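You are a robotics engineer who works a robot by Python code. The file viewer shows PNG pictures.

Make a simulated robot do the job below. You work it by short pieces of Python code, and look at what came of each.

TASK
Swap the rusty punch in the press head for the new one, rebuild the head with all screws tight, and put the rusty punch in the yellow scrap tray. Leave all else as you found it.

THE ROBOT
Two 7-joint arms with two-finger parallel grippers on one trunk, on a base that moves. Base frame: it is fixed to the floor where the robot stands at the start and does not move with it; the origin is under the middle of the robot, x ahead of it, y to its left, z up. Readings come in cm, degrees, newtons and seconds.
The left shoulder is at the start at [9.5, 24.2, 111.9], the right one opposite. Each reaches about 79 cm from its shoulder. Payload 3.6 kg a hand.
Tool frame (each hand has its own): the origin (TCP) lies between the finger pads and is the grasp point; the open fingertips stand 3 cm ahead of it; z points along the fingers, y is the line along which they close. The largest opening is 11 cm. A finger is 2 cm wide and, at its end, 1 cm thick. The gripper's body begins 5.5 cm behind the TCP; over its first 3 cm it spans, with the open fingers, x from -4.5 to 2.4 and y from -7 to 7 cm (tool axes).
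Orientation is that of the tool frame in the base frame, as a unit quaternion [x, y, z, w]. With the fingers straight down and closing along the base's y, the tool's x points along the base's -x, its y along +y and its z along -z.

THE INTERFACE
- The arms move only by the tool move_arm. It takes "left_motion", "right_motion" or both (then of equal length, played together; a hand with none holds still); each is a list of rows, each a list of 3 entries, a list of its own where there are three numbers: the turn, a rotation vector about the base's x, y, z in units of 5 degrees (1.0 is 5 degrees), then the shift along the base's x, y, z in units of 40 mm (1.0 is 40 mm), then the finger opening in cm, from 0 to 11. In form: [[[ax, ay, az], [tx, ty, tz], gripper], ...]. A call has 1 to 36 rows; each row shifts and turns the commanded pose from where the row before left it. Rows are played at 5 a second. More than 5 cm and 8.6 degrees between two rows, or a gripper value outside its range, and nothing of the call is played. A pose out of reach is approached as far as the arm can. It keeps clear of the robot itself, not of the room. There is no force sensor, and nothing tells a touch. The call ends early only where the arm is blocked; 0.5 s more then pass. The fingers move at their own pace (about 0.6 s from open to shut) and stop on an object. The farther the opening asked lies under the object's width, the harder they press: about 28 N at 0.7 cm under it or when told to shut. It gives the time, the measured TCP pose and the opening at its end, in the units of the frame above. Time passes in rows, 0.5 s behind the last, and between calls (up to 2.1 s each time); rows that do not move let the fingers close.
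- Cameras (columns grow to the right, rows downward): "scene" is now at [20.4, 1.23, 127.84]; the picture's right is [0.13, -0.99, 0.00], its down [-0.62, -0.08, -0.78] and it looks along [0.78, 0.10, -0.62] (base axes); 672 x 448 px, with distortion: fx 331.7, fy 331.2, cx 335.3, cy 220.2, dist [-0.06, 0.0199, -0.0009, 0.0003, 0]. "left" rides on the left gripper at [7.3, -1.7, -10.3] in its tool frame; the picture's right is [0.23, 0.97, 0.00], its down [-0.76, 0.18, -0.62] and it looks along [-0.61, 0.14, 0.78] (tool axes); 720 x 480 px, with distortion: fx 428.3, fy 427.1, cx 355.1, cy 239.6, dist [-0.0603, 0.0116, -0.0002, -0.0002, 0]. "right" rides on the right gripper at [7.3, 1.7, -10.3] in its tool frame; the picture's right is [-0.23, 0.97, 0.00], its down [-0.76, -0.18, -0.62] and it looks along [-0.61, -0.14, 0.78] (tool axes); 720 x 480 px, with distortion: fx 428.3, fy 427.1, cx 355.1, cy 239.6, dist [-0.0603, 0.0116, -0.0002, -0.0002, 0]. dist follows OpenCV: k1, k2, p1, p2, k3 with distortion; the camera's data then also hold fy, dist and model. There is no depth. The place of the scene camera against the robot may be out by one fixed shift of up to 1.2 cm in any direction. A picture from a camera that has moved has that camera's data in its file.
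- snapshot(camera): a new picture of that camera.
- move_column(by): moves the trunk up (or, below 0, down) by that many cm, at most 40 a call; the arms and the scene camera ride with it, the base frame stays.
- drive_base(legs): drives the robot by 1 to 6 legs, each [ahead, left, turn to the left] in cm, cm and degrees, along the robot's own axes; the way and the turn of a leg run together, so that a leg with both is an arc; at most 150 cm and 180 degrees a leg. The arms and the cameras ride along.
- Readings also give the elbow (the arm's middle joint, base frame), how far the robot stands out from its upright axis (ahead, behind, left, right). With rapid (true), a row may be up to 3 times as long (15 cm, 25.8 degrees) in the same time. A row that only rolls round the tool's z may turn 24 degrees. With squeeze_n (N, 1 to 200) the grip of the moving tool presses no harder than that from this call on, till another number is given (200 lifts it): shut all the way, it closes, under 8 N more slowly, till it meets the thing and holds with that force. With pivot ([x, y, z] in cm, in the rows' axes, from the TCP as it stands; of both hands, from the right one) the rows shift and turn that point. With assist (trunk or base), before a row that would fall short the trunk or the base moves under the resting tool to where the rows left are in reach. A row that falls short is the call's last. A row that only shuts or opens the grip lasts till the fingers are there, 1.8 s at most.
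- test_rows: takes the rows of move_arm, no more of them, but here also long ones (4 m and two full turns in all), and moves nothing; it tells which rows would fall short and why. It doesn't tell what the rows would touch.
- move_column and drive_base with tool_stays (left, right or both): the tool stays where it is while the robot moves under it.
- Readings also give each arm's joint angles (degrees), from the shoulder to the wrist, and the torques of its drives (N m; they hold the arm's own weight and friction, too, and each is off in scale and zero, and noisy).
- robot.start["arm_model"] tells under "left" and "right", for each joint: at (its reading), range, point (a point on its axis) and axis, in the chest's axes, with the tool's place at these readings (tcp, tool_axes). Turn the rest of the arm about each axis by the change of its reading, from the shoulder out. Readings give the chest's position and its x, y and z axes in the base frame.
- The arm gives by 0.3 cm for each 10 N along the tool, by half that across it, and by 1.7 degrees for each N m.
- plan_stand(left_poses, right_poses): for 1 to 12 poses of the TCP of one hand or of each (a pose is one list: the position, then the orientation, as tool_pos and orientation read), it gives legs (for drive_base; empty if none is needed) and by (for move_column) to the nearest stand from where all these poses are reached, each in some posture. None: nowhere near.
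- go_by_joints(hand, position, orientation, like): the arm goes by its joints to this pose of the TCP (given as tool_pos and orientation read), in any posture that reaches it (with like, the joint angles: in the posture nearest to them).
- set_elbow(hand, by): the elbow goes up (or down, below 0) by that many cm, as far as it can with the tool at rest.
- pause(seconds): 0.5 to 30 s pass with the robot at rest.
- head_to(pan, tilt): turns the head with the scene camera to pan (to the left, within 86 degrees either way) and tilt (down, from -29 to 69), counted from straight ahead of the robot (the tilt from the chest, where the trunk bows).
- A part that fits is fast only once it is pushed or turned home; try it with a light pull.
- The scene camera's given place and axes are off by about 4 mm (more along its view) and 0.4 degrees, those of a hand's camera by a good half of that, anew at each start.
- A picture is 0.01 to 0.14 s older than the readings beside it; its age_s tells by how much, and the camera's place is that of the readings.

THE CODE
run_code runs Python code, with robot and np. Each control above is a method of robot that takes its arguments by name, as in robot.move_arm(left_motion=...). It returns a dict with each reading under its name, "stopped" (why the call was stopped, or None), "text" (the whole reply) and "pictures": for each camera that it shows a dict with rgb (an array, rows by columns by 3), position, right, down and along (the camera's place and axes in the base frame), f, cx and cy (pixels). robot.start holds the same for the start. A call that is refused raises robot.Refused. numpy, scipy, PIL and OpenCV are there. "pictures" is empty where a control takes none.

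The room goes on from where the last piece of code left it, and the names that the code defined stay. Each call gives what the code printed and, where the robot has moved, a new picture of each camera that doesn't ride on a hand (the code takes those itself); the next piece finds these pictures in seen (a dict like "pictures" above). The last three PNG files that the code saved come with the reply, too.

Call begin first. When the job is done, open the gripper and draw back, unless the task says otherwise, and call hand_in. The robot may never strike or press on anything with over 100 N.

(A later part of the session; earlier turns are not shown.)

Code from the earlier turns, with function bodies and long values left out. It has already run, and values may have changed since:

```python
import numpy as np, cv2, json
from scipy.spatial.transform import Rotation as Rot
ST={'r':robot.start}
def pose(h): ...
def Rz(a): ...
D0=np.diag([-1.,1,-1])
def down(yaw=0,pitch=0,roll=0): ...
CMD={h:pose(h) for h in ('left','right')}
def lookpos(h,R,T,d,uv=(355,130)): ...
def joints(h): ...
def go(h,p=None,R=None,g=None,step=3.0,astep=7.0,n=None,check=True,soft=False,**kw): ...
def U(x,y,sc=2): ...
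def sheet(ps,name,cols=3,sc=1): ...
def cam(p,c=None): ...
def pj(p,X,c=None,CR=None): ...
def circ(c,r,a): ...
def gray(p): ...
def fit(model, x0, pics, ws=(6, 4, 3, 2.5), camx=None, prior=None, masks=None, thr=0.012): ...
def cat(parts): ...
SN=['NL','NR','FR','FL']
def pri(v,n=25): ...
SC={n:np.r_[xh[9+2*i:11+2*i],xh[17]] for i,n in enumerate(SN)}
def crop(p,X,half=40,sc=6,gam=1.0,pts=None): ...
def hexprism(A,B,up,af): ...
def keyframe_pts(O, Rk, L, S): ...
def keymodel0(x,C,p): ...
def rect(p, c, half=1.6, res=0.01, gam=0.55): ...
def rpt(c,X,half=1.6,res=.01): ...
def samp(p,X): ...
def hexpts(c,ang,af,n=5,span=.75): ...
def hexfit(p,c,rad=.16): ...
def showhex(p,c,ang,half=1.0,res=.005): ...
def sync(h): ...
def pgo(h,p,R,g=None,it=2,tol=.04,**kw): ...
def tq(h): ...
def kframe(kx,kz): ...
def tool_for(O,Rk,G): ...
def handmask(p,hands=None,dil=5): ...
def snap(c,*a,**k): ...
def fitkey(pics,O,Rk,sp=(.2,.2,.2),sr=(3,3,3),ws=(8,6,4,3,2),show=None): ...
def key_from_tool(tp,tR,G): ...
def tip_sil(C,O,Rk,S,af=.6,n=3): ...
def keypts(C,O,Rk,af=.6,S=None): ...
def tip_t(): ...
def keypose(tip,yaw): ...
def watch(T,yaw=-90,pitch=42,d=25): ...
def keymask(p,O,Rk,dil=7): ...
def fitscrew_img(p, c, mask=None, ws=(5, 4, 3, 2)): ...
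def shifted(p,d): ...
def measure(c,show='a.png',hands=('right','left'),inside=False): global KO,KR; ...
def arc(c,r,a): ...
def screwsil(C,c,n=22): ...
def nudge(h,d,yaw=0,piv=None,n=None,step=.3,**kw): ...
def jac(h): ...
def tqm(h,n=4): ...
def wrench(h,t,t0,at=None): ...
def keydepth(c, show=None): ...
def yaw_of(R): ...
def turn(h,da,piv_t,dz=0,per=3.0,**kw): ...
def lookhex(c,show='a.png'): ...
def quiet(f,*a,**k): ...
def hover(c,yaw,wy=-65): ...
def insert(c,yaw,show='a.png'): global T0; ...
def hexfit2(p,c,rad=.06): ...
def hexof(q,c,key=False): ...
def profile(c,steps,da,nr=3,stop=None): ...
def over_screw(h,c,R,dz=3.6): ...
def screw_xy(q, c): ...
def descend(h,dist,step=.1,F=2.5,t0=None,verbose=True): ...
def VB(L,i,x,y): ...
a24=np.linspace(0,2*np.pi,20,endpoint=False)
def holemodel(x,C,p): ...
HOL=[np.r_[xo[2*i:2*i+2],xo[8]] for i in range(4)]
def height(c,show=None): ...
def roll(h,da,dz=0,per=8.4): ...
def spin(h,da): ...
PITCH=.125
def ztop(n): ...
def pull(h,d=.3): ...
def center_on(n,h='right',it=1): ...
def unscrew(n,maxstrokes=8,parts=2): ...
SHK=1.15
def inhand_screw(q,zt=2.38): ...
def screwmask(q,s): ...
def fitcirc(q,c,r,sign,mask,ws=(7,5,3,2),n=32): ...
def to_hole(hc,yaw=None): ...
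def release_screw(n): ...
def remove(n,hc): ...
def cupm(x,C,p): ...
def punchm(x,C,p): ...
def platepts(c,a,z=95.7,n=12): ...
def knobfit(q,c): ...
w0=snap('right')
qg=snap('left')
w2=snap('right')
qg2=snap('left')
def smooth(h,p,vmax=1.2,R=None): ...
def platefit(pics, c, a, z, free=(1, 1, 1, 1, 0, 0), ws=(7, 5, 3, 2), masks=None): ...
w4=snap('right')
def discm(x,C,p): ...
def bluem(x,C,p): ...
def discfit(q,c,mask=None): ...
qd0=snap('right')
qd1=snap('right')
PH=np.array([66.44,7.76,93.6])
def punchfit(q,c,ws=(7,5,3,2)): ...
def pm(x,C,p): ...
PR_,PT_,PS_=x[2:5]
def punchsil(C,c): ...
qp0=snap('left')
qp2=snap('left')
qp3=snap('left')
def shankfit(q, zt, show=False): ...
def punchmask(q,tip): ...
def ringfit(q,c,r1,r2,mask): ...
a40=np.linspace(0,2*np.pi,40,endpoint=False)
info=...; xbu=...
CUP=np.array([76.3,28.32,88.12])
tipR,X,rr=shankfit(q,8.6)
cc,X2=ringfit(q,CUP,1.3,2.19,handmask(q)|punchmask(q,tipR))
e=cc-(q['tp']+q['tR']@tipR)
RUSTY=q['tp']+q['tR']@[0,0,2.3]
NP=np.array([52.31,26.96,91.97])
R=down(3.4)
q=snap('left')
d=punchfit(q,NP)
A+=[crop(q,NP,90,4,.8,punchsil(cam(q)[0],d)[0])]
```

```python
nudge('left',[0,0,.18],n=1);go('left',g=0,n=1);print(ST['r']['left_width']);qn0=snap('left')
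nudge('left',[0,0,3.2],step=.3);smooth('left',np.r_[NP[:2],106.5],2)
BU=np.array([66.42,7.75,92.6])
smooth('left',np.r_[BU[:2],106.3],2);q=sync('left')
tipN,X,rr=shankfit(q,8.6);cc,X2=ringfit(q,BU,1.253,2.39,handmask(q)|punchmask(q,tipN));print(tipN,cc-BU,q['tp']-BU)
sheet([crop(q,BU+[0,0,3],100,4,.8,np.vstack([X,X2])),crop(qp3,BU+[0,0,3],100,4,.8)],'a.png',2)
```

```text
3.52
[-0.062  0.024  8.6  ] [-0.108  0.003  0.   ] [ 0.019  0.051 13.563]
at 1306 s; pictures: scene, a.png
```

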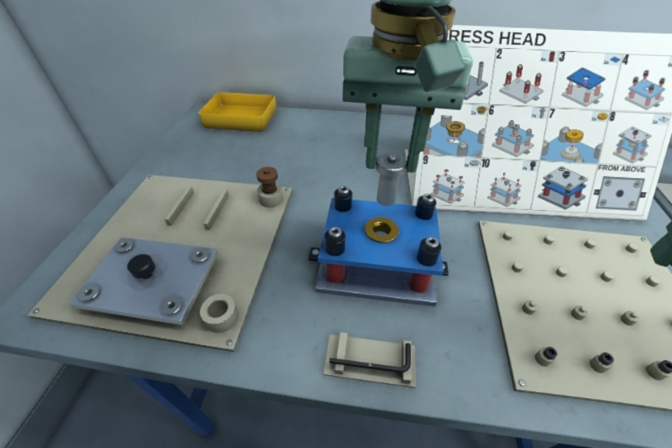

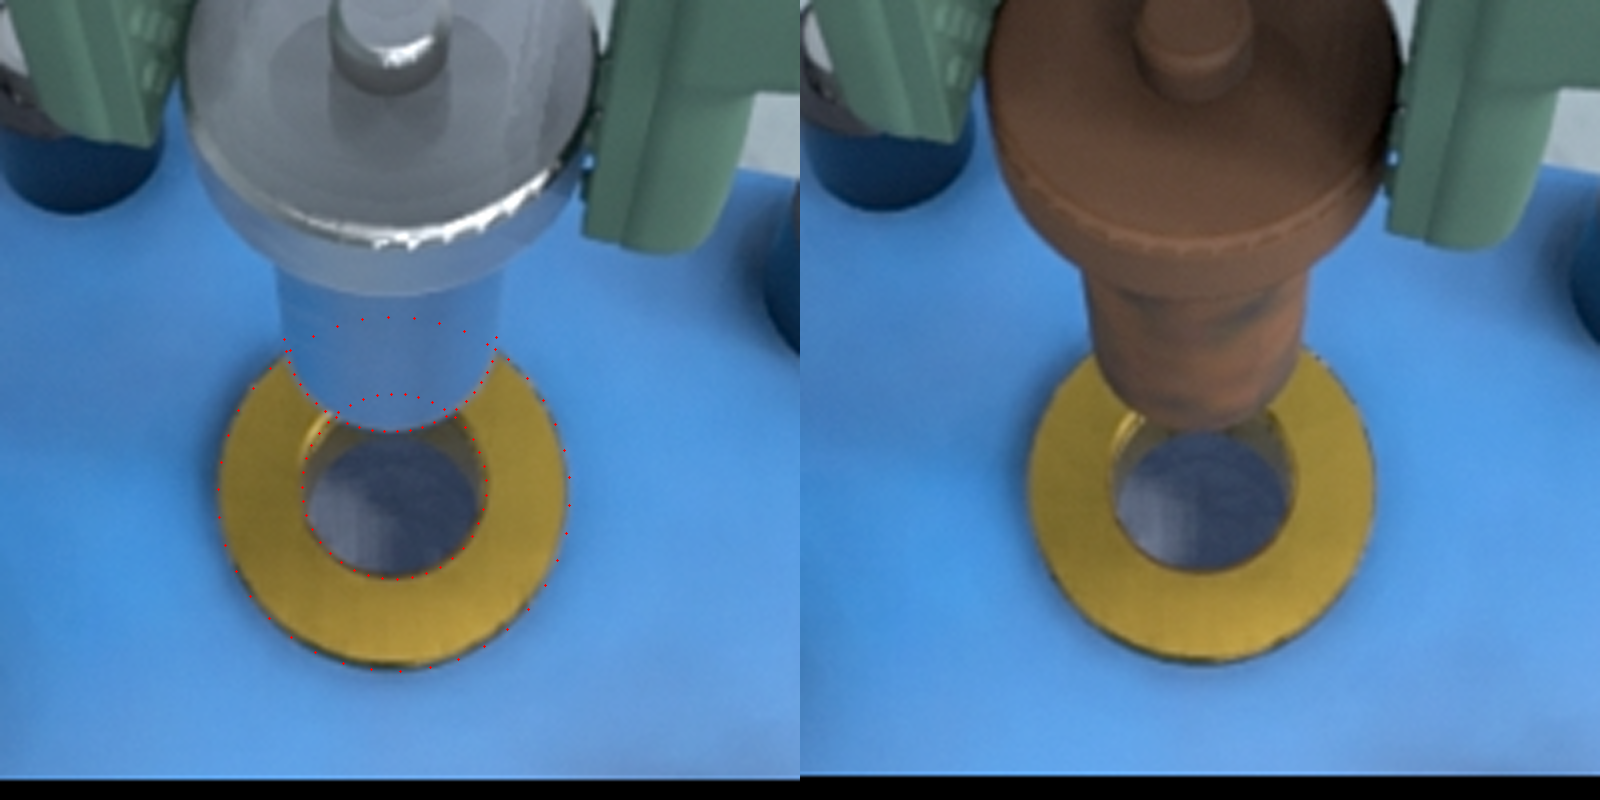

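```python
def tipoff(q):
    t,X,rr=shankfit(q,8.6);cc,X2=ringfit(q,BU,1.253,2.39,handmask(q)|punchmask(q,t));return cc-(q['tp']+q['tR']@t),np.vstack([X,X2])
ref,_=tipoff(qp2);print('ref',ref)
e,_=tipoff(q);CMD['left']=(q['tp'],q['tR']);go('left',q['tp']+[e[0]-ref[0],e[1]-ref[1],e[2]+.5],down(3.4),step=.8,check=False)
for i in range(2):
    q=snap('left');e,X=tipoff(q);print(e);nudge('left',[(e[0]-ref[0])*.8,(e[1]-ref[1])*.8,0],n=1)
A=[crop(q,BU+[0,0,1],90,4,.8,X)]
z,w=descend('left',6.4,.2,4.5);q=snap('left');print(q['tp'],qp0['tp'])
sheet(A+[crop(q,BU+[0,0,1],90,4,.8)],'a.png',2)
```

```text
ref [-0.151 -0.022 -0.611]
[-0.133 -0.01  -0.546]
[-0.136 -0.006 -0.556]
descend [(0.2, -0.3), (0.4, -0.3), (0.6, -0.2), (0.8, 0.5), (1.0, -0.1), (1.2, -0.0), (1.4, -0.0), (1.6, -0.1), (1.8, -0.5), (2.0, 0.5), (2.2, 0.3), (2.4, -0.6), (2.6, -0.7), (2.8, -0.2), (3.0, 0.3), (3.2, -0.0), (3.4, 0.3), (3.6, -0.6), (3.8, -0.0), (4.0, -0.4), (4.2, -0.9), (4.4, -0.0), (4.6, 0.2), (4.8, 0.4), (5.0, 0.4), (5.2, -0.2), (5.4, 0.2), (5.6, 0.2), (5.8, 0.2), (6.0, -2.7), (6.2, -5.5)] w [-1.631 -0.848 -5.463  0.392 -0.125  0.064]
[66.356  7.733 95.915] [66.345  7.788 96.013]
at 1345 s; pictures: scene, a.png
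```

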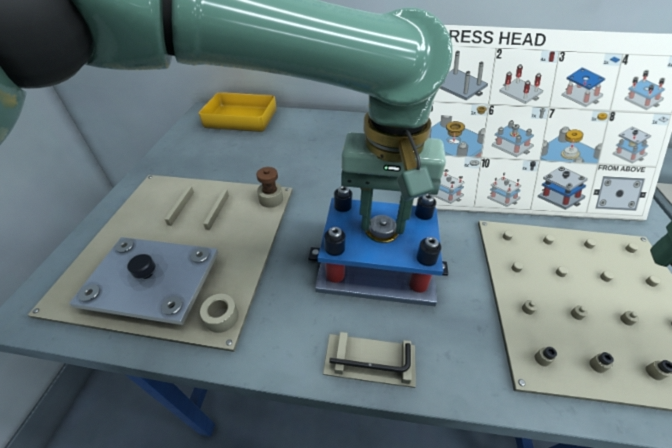

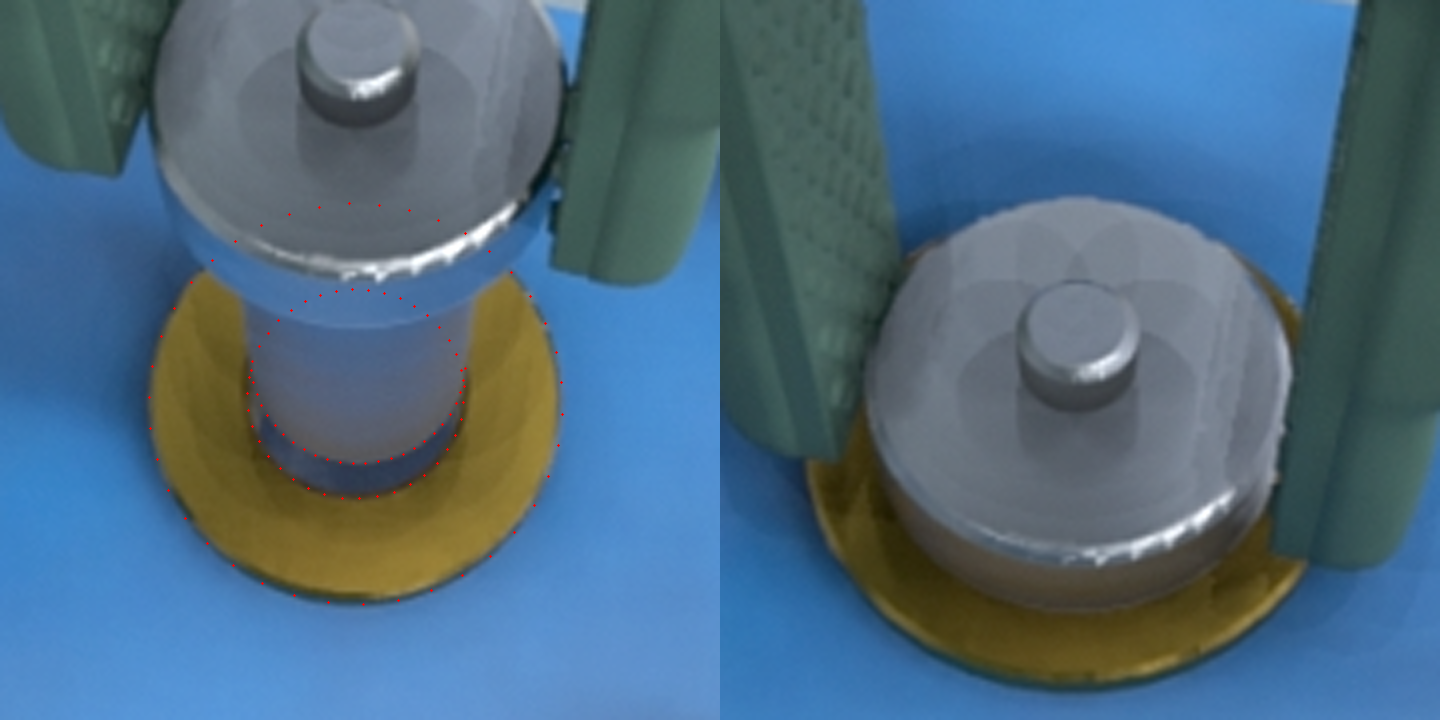

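```python
nudge('left',[0,0,.1],n=1);go('left',g=5.0,n=4);nudge('left',[0,0,4],step=1);go('left',[66,8,107]);go('left',[60,26,108],down(-60,20),g=11,astep=8.4)
Rw=down(-75,52);pw=lookpos('left',Rw,[66.4,7.8,94.3],29,(355,110));print(pw);go('left',pw,Rw)
R=down(3.4);smooth('right',[66.4,7.8,105],2.5,R=R);smooth('right',qd1['tp'],1.2);q=sync('right')
def discoff(q):
    # disc in the hand against the flange of the bush
    dc=q['tp']+q['tR']@[0,0,1.78];d=discfit(q,dc)
    m=np.zeros((480,720),np.uint8);X=np.vstack([circ(d,2.25,a40),circ(d-[0,0,1],2.25,a40)]);cv2.fillConvexPoly(m,cv2.convexHull(pj(q,X).round().astype(np.int32)),1);m=cv2.dilate(m,np.ones((7,7),np.uint8))>0
    mdl=lambda x,C,p:cat([(arc(PH+[x[0],x[1],-.93],PR_,a40),0)])
    def mdl(x,C,p):
        c=PH+[x[0],x[1],0];v=c-C;a=np.arctan2(v[1],v[0])+np.pi+np.linspace(-1.4,1.4,30);return cat([(arc(c-[0,0,.95],PR_,a),0),(arc(c-[0,0,1.3],2.4,a),0)])
    x,info=fit(mdl,[0,0],[q],ws=(6,4,3,2),masks=[handmask(q)|m]);return PH+[x[0],x[1],0]-d,mdl(x,cam(q)[0],q)[0]
e0,X0=discoff(qd1);e,X=discoff(q);print(e0,e);ql=snap('left')
sheet([crop(qd1,PH,100,3,.8,X0),crop(q,PH,100,3,.8,X),crop(ql,PH+[0,0,2],100,3,.8)],'a.png',3)
```

```text
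[ 61.841  22.118 102.111]
[-0.032  0.028 -4.971] [-0.123  0.008 -5.03 ]
at 1360 s; pictures: scene, a.png
```

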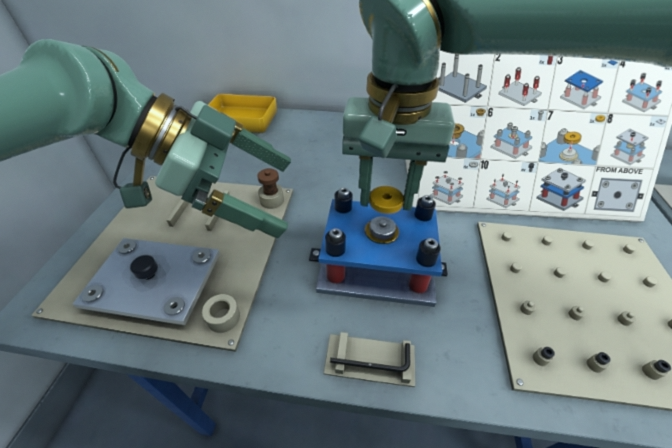

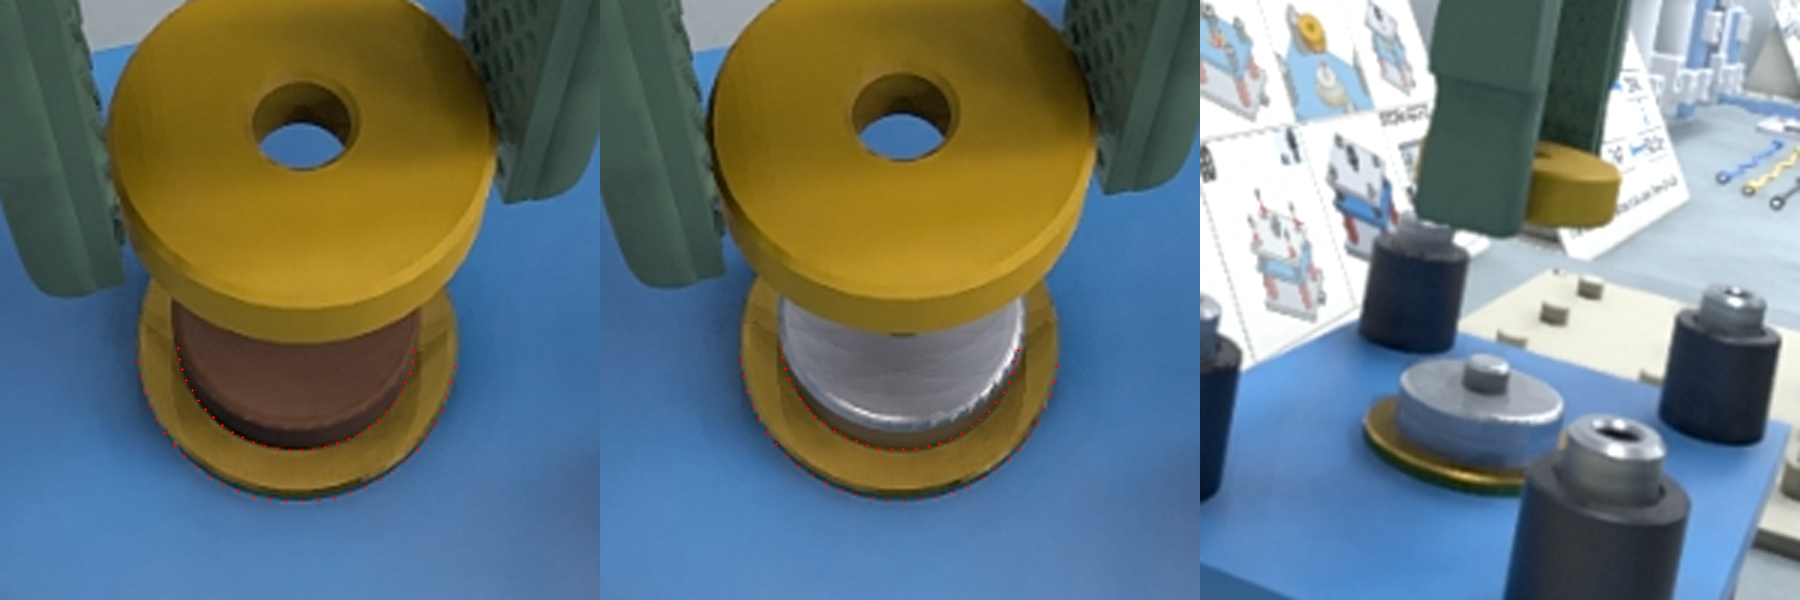

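```python
go('right',q['tp']+[e[0]-e0[0]*.5,e[1]-e0[1]*.5,-3.1],R,step=.7,check=False)
q=snap('right');e,X=discoff(q);print(e);A=[crop(q,PH,100,3,.8,X)]
nudge('right',[np.clip(e[0],-.08,.08)*.7,np.clip(e[1],-.08,.08)*.7,0],n=1)
z,w=descend('right',1.3,.1,3.0);q=snap('right');ql=snap('left');print(q['tp'],qd0['tp'])
sheet(A+[crop(q,PH,100,3,.8),crop(ql,PH+[0,0,1],50,6,.8)],'a.png',3)
```

```text
[ 0.032  0.017 -1.966]
descend [(0.1, -0.1), (0.2, -0.2), (0.3, -0.4), (0.4, -0.2), (0.5, 0.1), (0.6, -0.6), (0.7, 0.4), (0.8, -1.0), (0.9, 0.6), (1.0, -1.5), (1.1, -3.8)] w [-1.111  0.222 -3.784 -0.035 -0.053 -0.003]
[66.379  7.898 96.452] [66.43   7.76  96.436]
at 1377 s; pictures: scene, a.png
```

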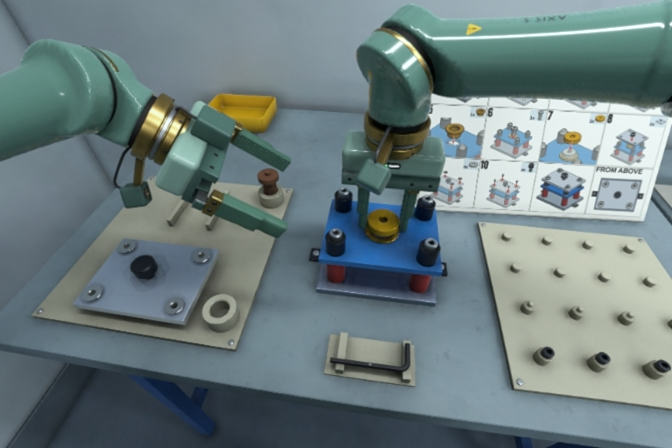

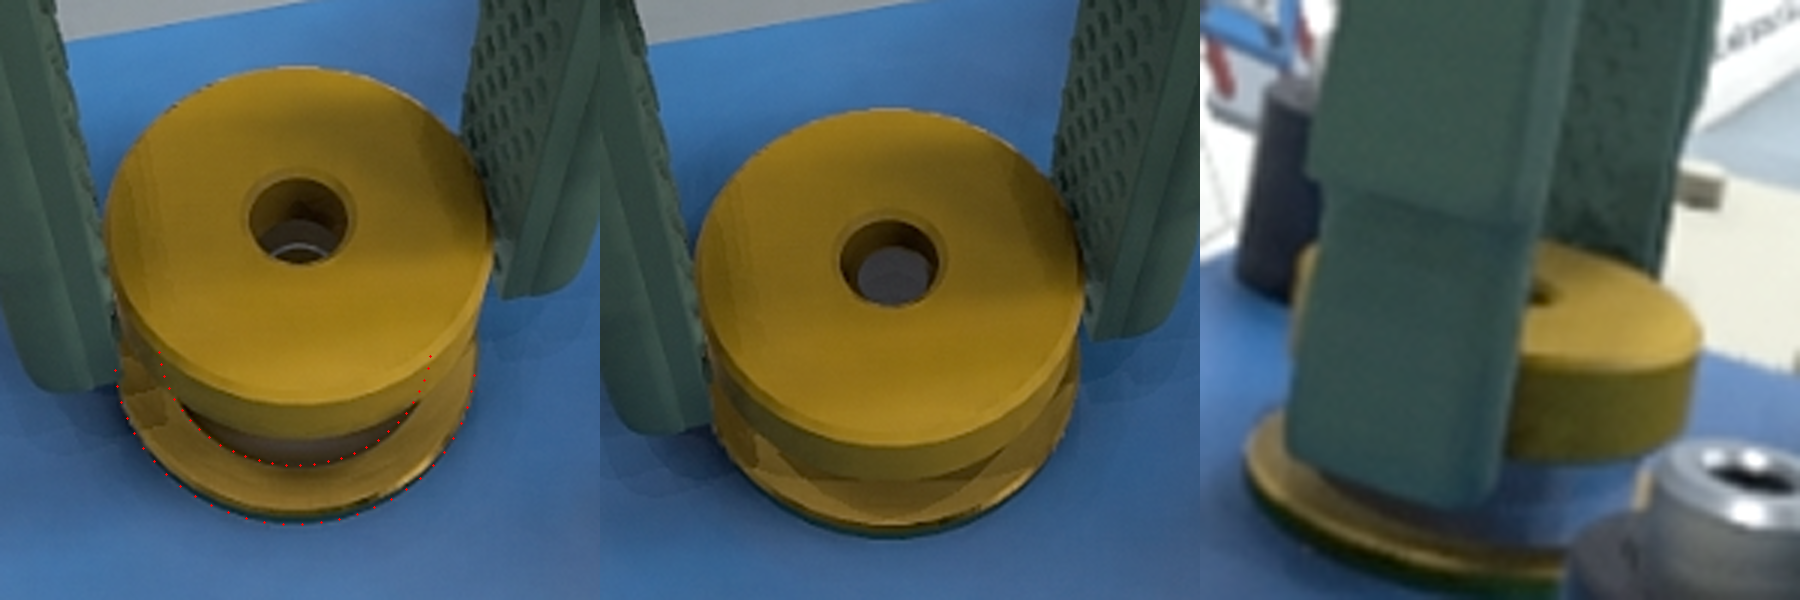

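```python
nudge('right',[0,0,.05],n=1);go('right',g=5.8,n=4);nudge('right',[0,0,4],step=1);go('right',[66,7,107])
ql=snap('left');A=[crop(ql,PH+[0,0,.5],50,6,.8)]
go('right',[60,-16,108],down(-130),astep=8.4,g=11);go('right',[60,-18,106],down(-285,10),astep=8.4)
Rw=down(-285,55);pw=lookpos('right',Rw,[66.4,5,95.3],29,(355,110));go('right',pw,Rw);w5=sync('right')
A+=[crop(w5,PH+[0,0,.5],50,6,.8),crop(w4,PH+[0,0,.5],50,6,.8)];sheet(A,'a.png',3)
R=down(3.4);KN2=np.array([55.03,38.95,88.3+2.67])
go('left',[58,30,108],down(-30,10),astep=8.4);go('left',np.r_[KN2[:2],102],R,g=5.5);q=pgo('left',np.r_[KN2[:2],95.3],R,it=1);k,info=knobfit(q,KN2);print(k-KN2,q['tp']-KN2)
CMD['left']=(q['tp'],q['tR']);go('left',np.r_[k[:2],92.3],R,g=4.5,step=.8,check=False)
q=snap('left');x,info,mdl=platefit([q],q['tp'][:2],3.35,88.3,free=(1,1,1,1,0,0));print(x,q['tp'],yaw_of(q['tR']));k,_=knobfit(q,KN2);print(k-q['tp'])
```

```text
[0.021 0.039 0.   ] [0.029 0.026 4.327]
[54.999 39.005 88.352  3.155  0.    -0.001] [55.023 38.921 92.329] 2.9571159144604073
[ 0.038  0.1   -1.359]
at 1399 s; pictures: scene, a.png
```

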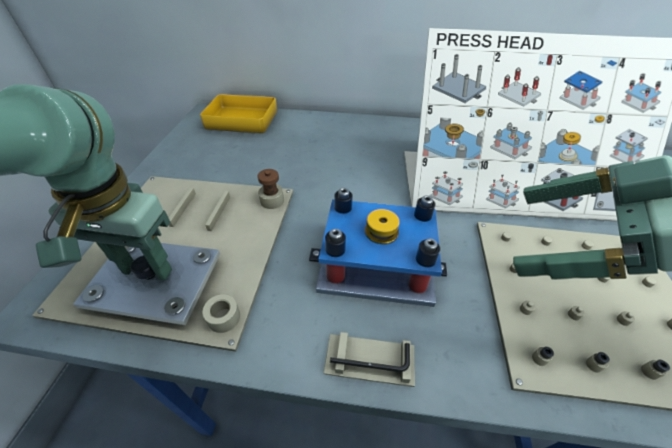

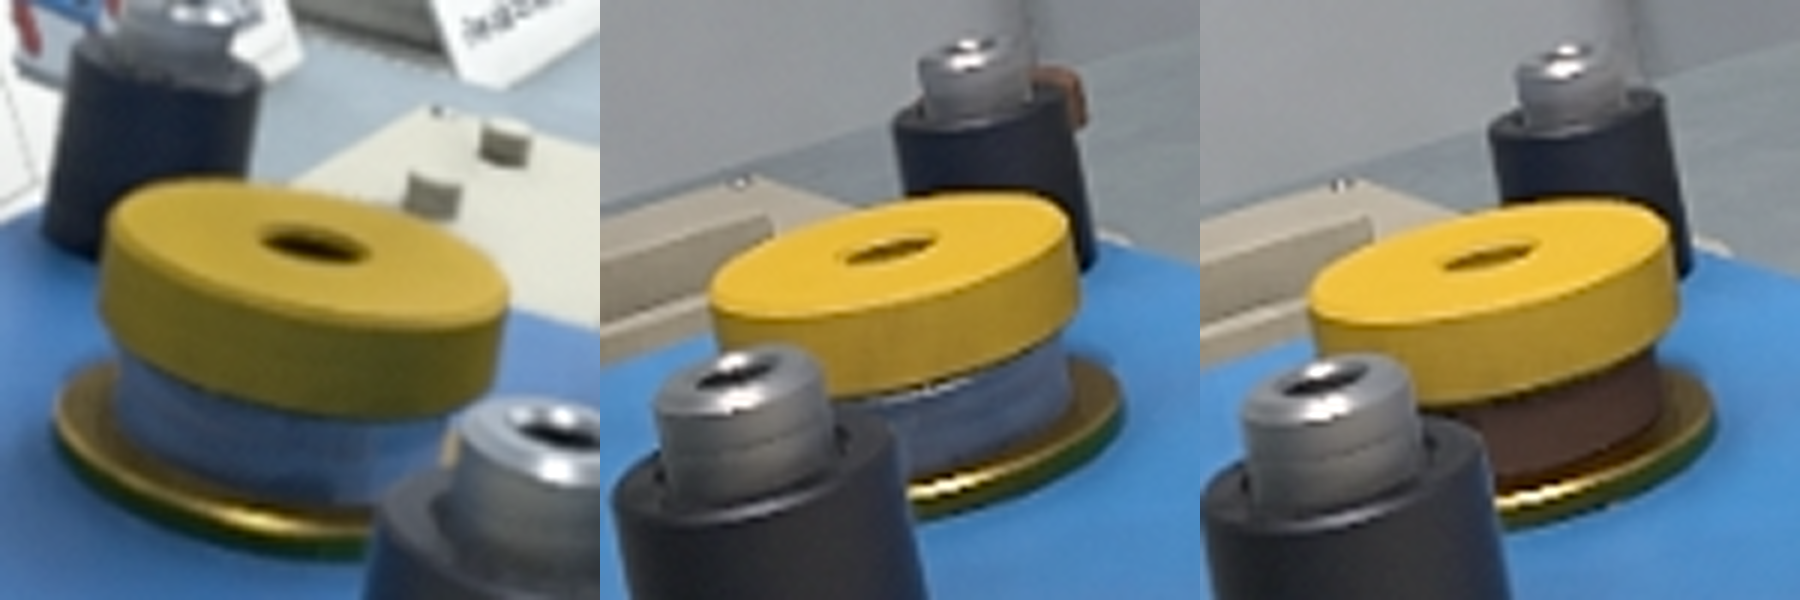

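```python
nudge('left',np.r_[(k-q['tp'])[:2],0],yaw=.3,n=1)
go('left',g=0,n=1);print(ST['r']['left_width'])
nudge('left',[0,0,1.0],step=.12);smooth('left',np.r_[CMD['left'][0][:2],103.6],1.2)
smooth('left',np.r_[qg2['tp'][:2],103.6],1.5);smooth('left',np.r_[qg2['tp'][:2],101.6],.6)
def inhand_plate(q):
    x,info,mdl=platefit([q],q['tp'][:2]+[-.07,0],yaw_of(q['tR']),q['tp'][2]-4.0,free=(1,1,1,1,1,1));Rr=Rot.from_rotvec([x[4],x[5],0],degrees=True).as_matrix()@Rz(x[3])
    return q['tR'].T@(x[:3]-q['tp']),q['tR'].T@Rr,x
q=sync('left');w6=snap('right')
for p in (qg,qg2,q):
    t,Rr,x=inhand_plate(p);print(t,Rot.from_matrix(D0@Rr).as_rotvec(degrees=True),x)
sheet([qg2,q,w2,w6],'a.png',2,1.2)
```

```text
3.15
[0.077 0.019 4.008] [ 0.002 -0.175 -0.282] [66.414  7.856 95.675  2.803 -0.113 -0.206]
[0.073 0.012 4.005] [ 0.118 -0.323 -0.262] [66.408  7.841 96.765  2.883 -0.033 -0.338]
[ 0.063 -0.007  3.987] [-0.38  -0.295 -0.679] [66.371  7.814 97.51   2.802  0.094 -0.351]
at 1416 s; pictures: scene, a.png
```

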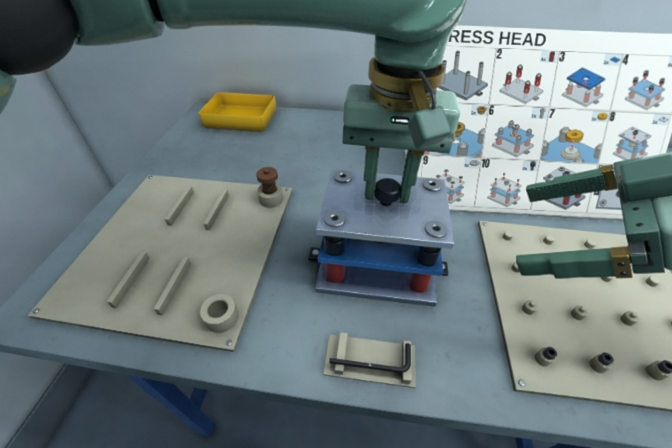

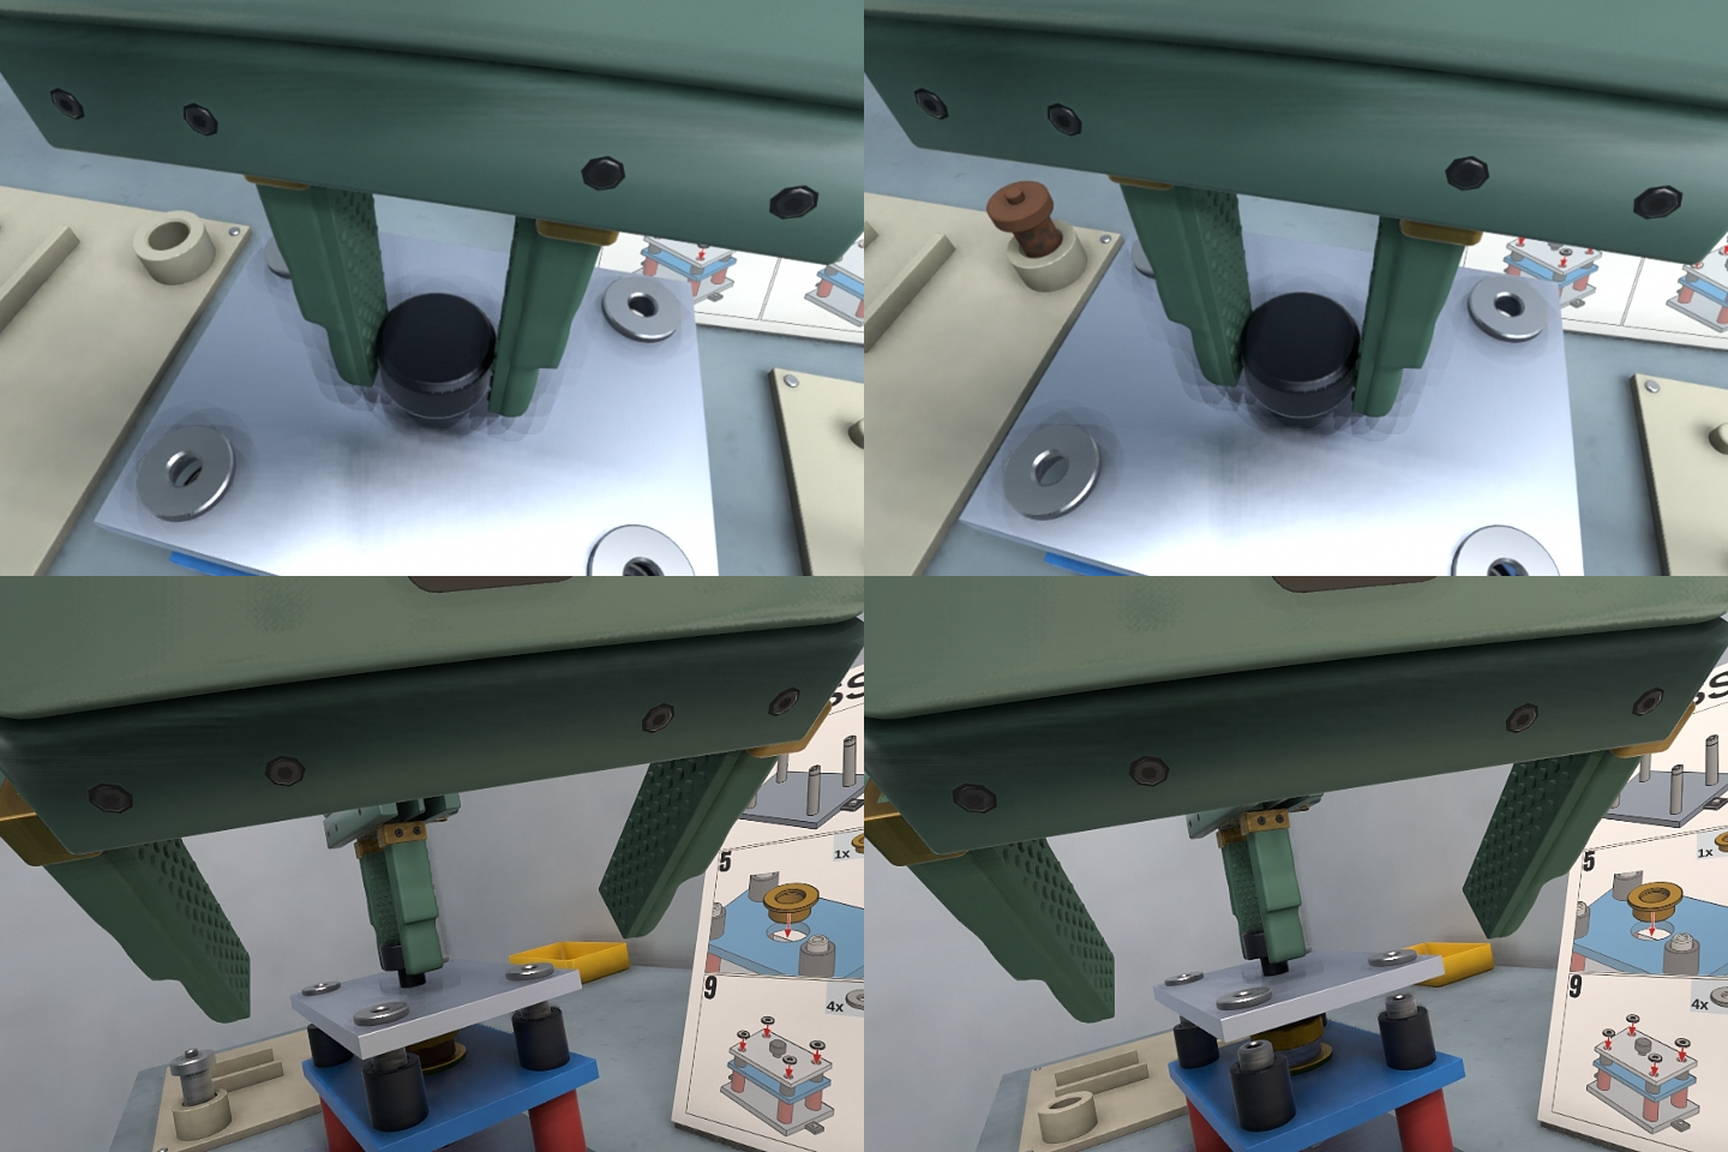

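```python
def pshift(a,b,uv,half=14,s=10):
    ga=gray(a).mean(-1).astype(np.float32);gb=gray(b).mean(-1).astype(np.float32);u,v=int(round(uv[0])),int(round(uv[1]))
    ga=np.pad(ga,60,mode='edge');gb=np.pad(gb,60,mode='edge');u+=60;v+=60
    T=cv2.resize(ga[v-half:v+half,u-half:u+half],None,fx=5,fy=5,interpolation=cv2.INTER_CUBIC);S=cv2.resize(gb[v-half-s:v+half+s,u-half-s:u+half+s],None,fx=5,fy=5,interpolation=cv2.INTER_CUBIC)
    M=cv2.matchTemplate(S,T,cv2.TM_CCOEFF_NORMED);_,m,_,l=cv2.minMaxLoc(M);return np.array(l)/5-s,round(m,2)
def Z(x,y): return U(x%864,y%576,1.2)
def cmp():
    q=snap('left');w=snap('right')
    for n,xy,hf in (('rivetL',(236,233),10),('rivetR',(788,380),14),('blue',(176,558),7),('corner',(99,521),7),('washerFR',(641,308),20),('washerNL',(150,450),16)): print('L',n,*pshift(qg2,q,Z(*xy),hf))
    for n,xy,hf in (('blue NR',(395,1140),12),('blue FR',(594,1068),10),('spacer NR',(395,1118),14),('blue NL',(307,1070),8),('plate NR',(360,1040),12),('plate FR',(574,978),10),('plate NL',(295,1002),8)): print('R',n,*pshift(w2,w,Z(*xy),hf))
    return q,w
go('left',qg2['tp']+[0,0,.08],Rz(.25)@CMD['left'][1] if False else CMD['left'][1],step=.2,check=False);q,w6=cmp();print(inhand_plate(q)[2])
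```

```text
L rivetL [-4.  -2.2] 0.99
L rivetR [-3.  -1.6] 1.0
L blue [-3.4  0.8] 0.99
L corner [-1.2  1.8] 0.99
L washerFR [-1.8  0.2] 1.0
L washerNL [-2.2  1.6] 0.98
R blue NR [-3.   0.2] 1.0
R blue FR [-2.   0.8] 1.0
R spacer NR [-3.   0.2] 1.0
R blue NL [-1.8 -1. ] 1.0
R plate NR [-2.   2.8] 0.99
R plate FR [-1.2  2.6] 0.95
R plate NL [-1.4  0.8] 0.99
[66.495  7.829 96.958  2.848  0.162 -0.539]
at 1418 s; pictures: scene
```

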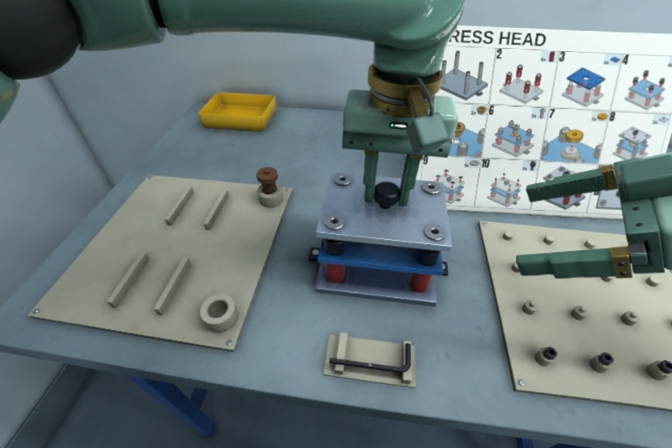

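```python
z,w=descend('left',1.7,.1,6.0);q=snap('left');w7=snap('right');print(q['tp'],qg['tp'])
sheet([crop(p,[66.4,6,95],150,3,.8) for p in (w0,w7)],'a.png',2)
```

```text
descend [(0.1, 0.3), (0.2, 0.3), (0.3, 0.5), (0.4, -0.8), (0.5, -1.3), (0.6, -2.8), (0.7, -2.4), (0.8, -0.9), (0.9, -0.4), (1.0, -0.8), (1.1, -0.2), (1.2, -1.1), (1.3, -1.0), (1.4, -4.4), (1.5, -8.5)] w [-1.052  3.459 -8.484 -0.308 -0.536  0.006]
[66.52   7.851 99.677] [66.49   7.849 99.683]
at 1436 s; pictures: scene, a.png
```

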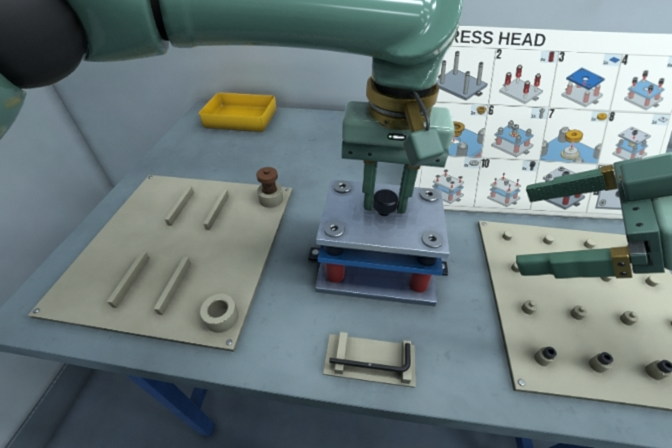

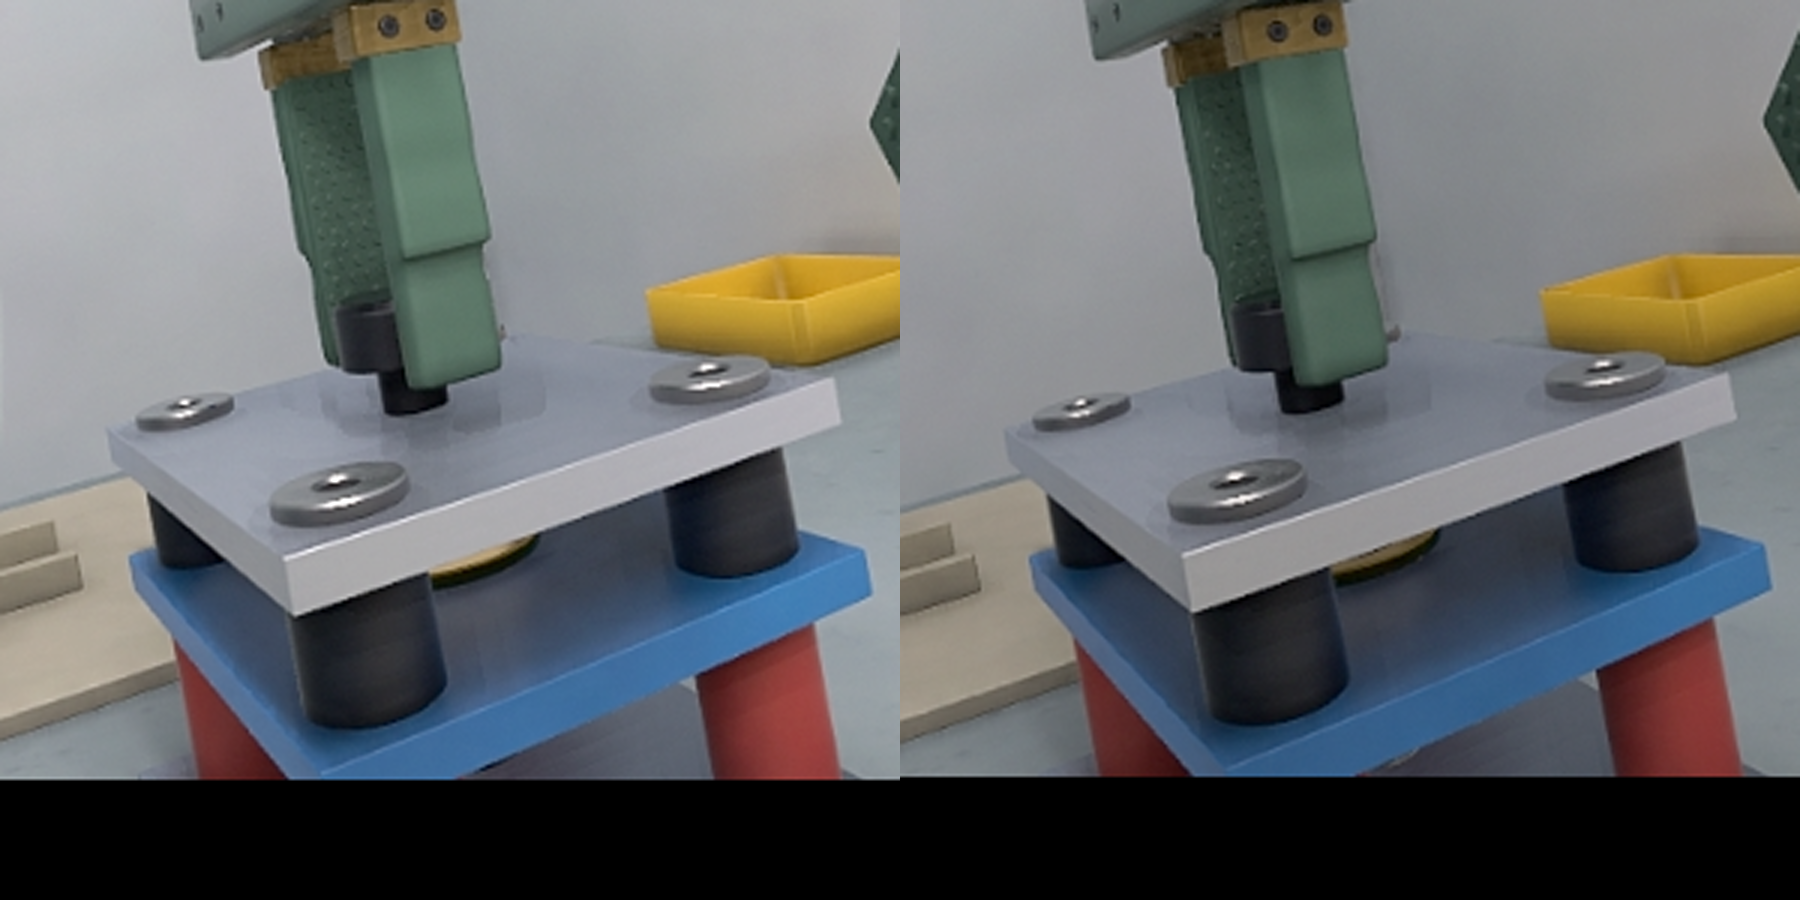

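```python
nudge('left',[0,0,.15],n=2);go('left',g=4.8,n=4);nudge('left',[0,0,4],step=1);go('left',[66,9,108]);go('left',[52,38,110],down(-50,20),g=11)
go('right',[60,-14,108],down(-285,10));go('right',[60,-10,106],down(-176),astep=8.4)
WP={};A=[]
for n in SN:
    R=down(-176);p=SC[n]-R@np.array([3.9,1.2,0]);p[2]=102.6;go('right',p,R);q=sync('right');WP[n]=q
    im=rect(q,np.r_[SC[n][:2],96.09],1.6,.007);A.append(im)
sheet(A,'a.png',4)
```

```text
at 1456 s; pictures: scene, a.png
```

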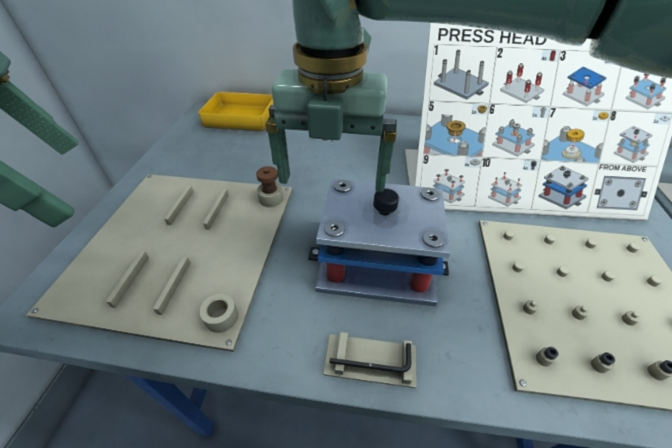

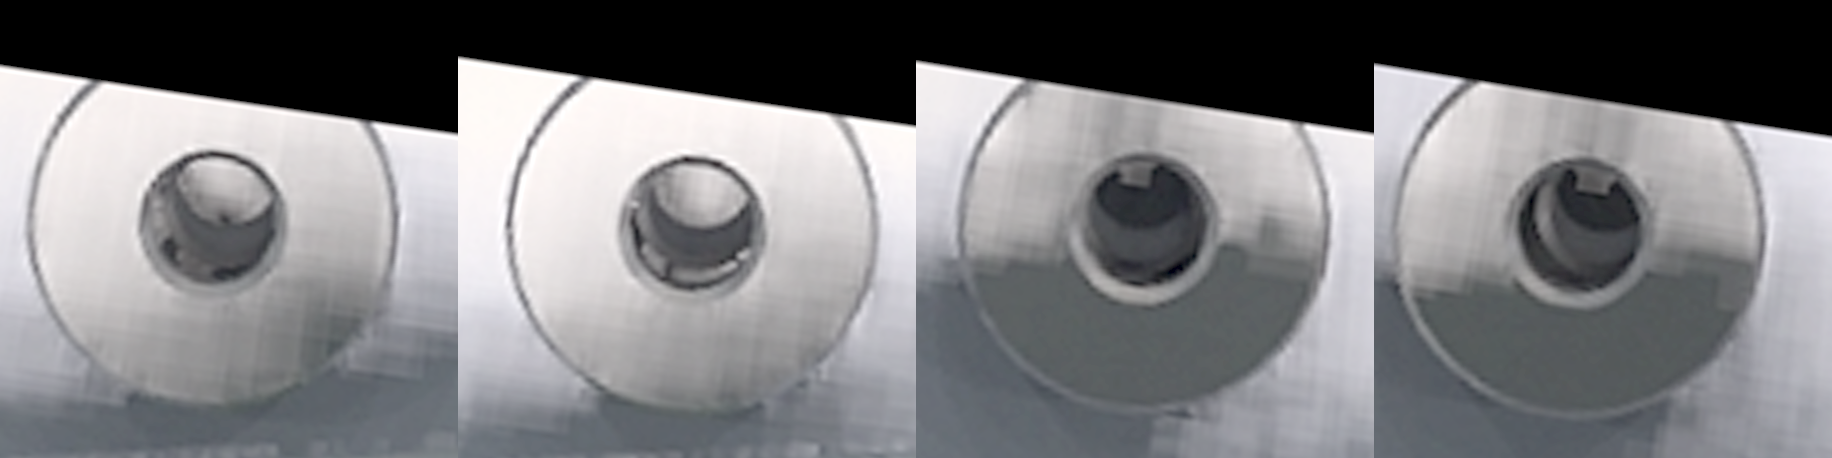

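```python
HIDX={'NR':0,'FR':1,'NL':2,'FL':3}
def pick_screw(n):
    hc=HOL[HIDX[n]];c=hc+[0,0,.93];R=down(-90)
    go('right',np.r_[CMD['right'][0][:2],104.5]);go('right',np.r_[c[:2],104.5],R,g=2.6,astep=8.4);go('right',c+[0,0,6]);q=over_screw('right',c,R);cs,_=screw_xy(q,c)
    CMD['right']=(q['tp'],q['tR']);go('right',cs+[0,0,2.38],R,step=.6,check=False)
    q=snap('right');cs,_=screw_xy(q,c);e=cs+[0,0,2.38]-q['tp'];print(' pick',e);nudge('right',e*[1,1,.5],n=1)
    go('right',g=0,n=1,squeeze_n=200);assert 1.05<ST['r']['right_width']<1.35
    nudge('right',[0,0,1.4],step=.2);go('right',np.r_[CMD['right'][0][:2],104.5])
def washerfit(q,c,mask):
    def mdl(x,C,p):
        cc=c+[x[0],x[1],0];v=cc-C;a0=np.arctan2(v[1],v[0])
        return cat([(arc(cc-[0,0,.05],1.28,a0+np.linspace(-1.6,1.6,24)),0),(arc(cc-[0,0,.33],1.28,a0+np.pi+np.linspace(-1.3,1.3,24)),0),(arc(cc,.5,a0+np.pi+np.linspace(-1.4,1.4,14)),0)])
    x,info=fit(mdl,[0,0],[q],ws=(7,5,3,2),masks=[mask],prior=lambda x:pri(x/.2*.4));return c+[x[0],x[1],0],mdl(x,cam(q)[0],q)[0]
def to_washer(n):
    h='right';c=np.r_[SC[n][:2],96.09]
    go(h,np.r_[c[:2],104.5],down(-30),astep=8.4);spin(h,joints(h)[6]+155);R=down(yaw_of(CMD[h][1]));go(h,c+[0,0,4.33+1.6],R,check=False)
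    for i in range(2):
        q=snap(h);s,X=inhand_screw(q);ww,X2=washerfit(q,c,handmask(q)|screwmask(q,s));print(' inhand',s,'washer',ww-c,'tp',q['tp']-c)
        CMD[h]=(q['tp'],q['tR']);tip=s+[0,0,.8+SHK];go(h,c+(ww-c)*.75+[0,0,1.3 if i==0 else .2]-R@tip,R,step=.5,check=False)
    q2=snap(h)
    return [crop(q,c+[0,0,1],55,5,.6,np.vstack([X,X2])),crop(q2,c+[0,0,.5],55,5,.6)]
pick_screw('NR');A=to_washer('NR');sheet(A,'a.png',2,1.3)
```

```text
pick [ 0.002 -0.047 -0.034]
 inhand [-0.02   0.003  2.38 ] washer [0.007 0.007 0.   ] tp [-0.018 -0.122  5.942]
 inhand [-0.024 -0.     2.38 ] washer [-0.092  0.089  0.   ] tp [0.012 0.061 5.641]
at 1476 s; pictures: scene, a.png
```

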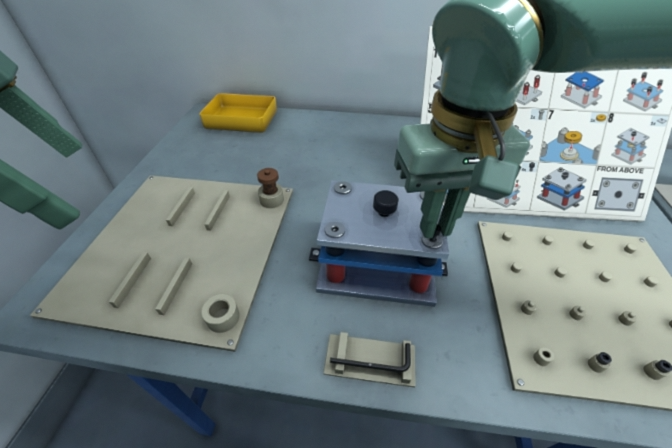

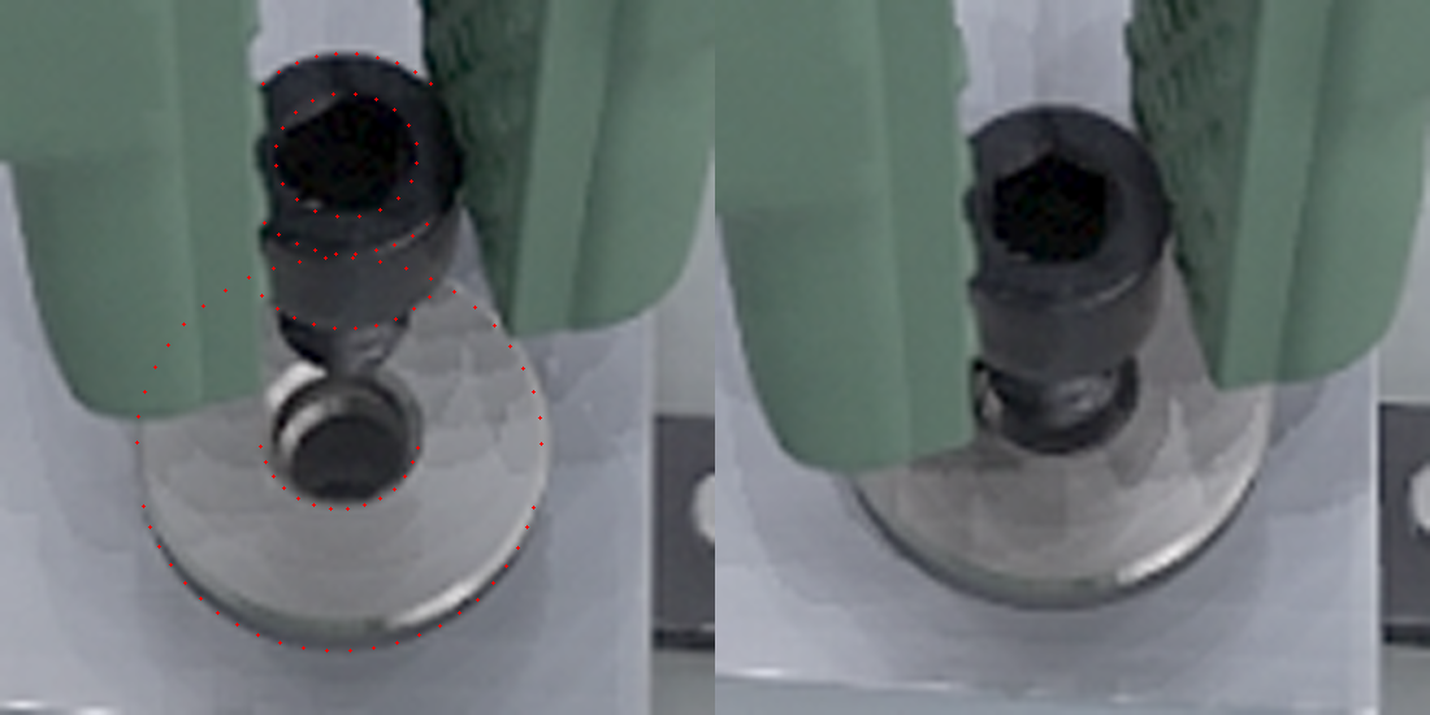

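```python
def start_screw(n):
    h='right';z,w=descend(h,1.2,.1,3.5);q=snap(h);top=q['tp'][2]-2.38;print(' contact top z',top.round(2),'expected',SC[n][2]+.625)
    return top
top=start_screw('NR')
if top<97.7:
    for i in range(2):
        roll('right',-150,dz=-150/360*PITCH);f=pull('right',.35);print('pull',f,joints('right')[6],pose('right')[0]);nudge('right',[0,0,-.38],n=2)
q=snap('right');sheet([crop(q,SC['NR'],55,8,.6)],'a.png',1)
```

```text
descend [(0.1, -0.1), (0.2, -0.1), (0.3, -0.1), (0.4, -0.0), (0.5, 0.5), (0.6, -0.5), (0.7, -1.4), (0.8, -4.0)] w [-2.042 -0.108 -4.006  0.094  0.029  0.001]
 contact top z 97.64 expected 97.51152846754303
pull 8.845171967246404 -1.2 [62.64  1.5  99.85]
pull 11.58258116893141 145.3 [62.62  1.46 99.8 ]
at 1502 s; pictures: scene, a.png
```

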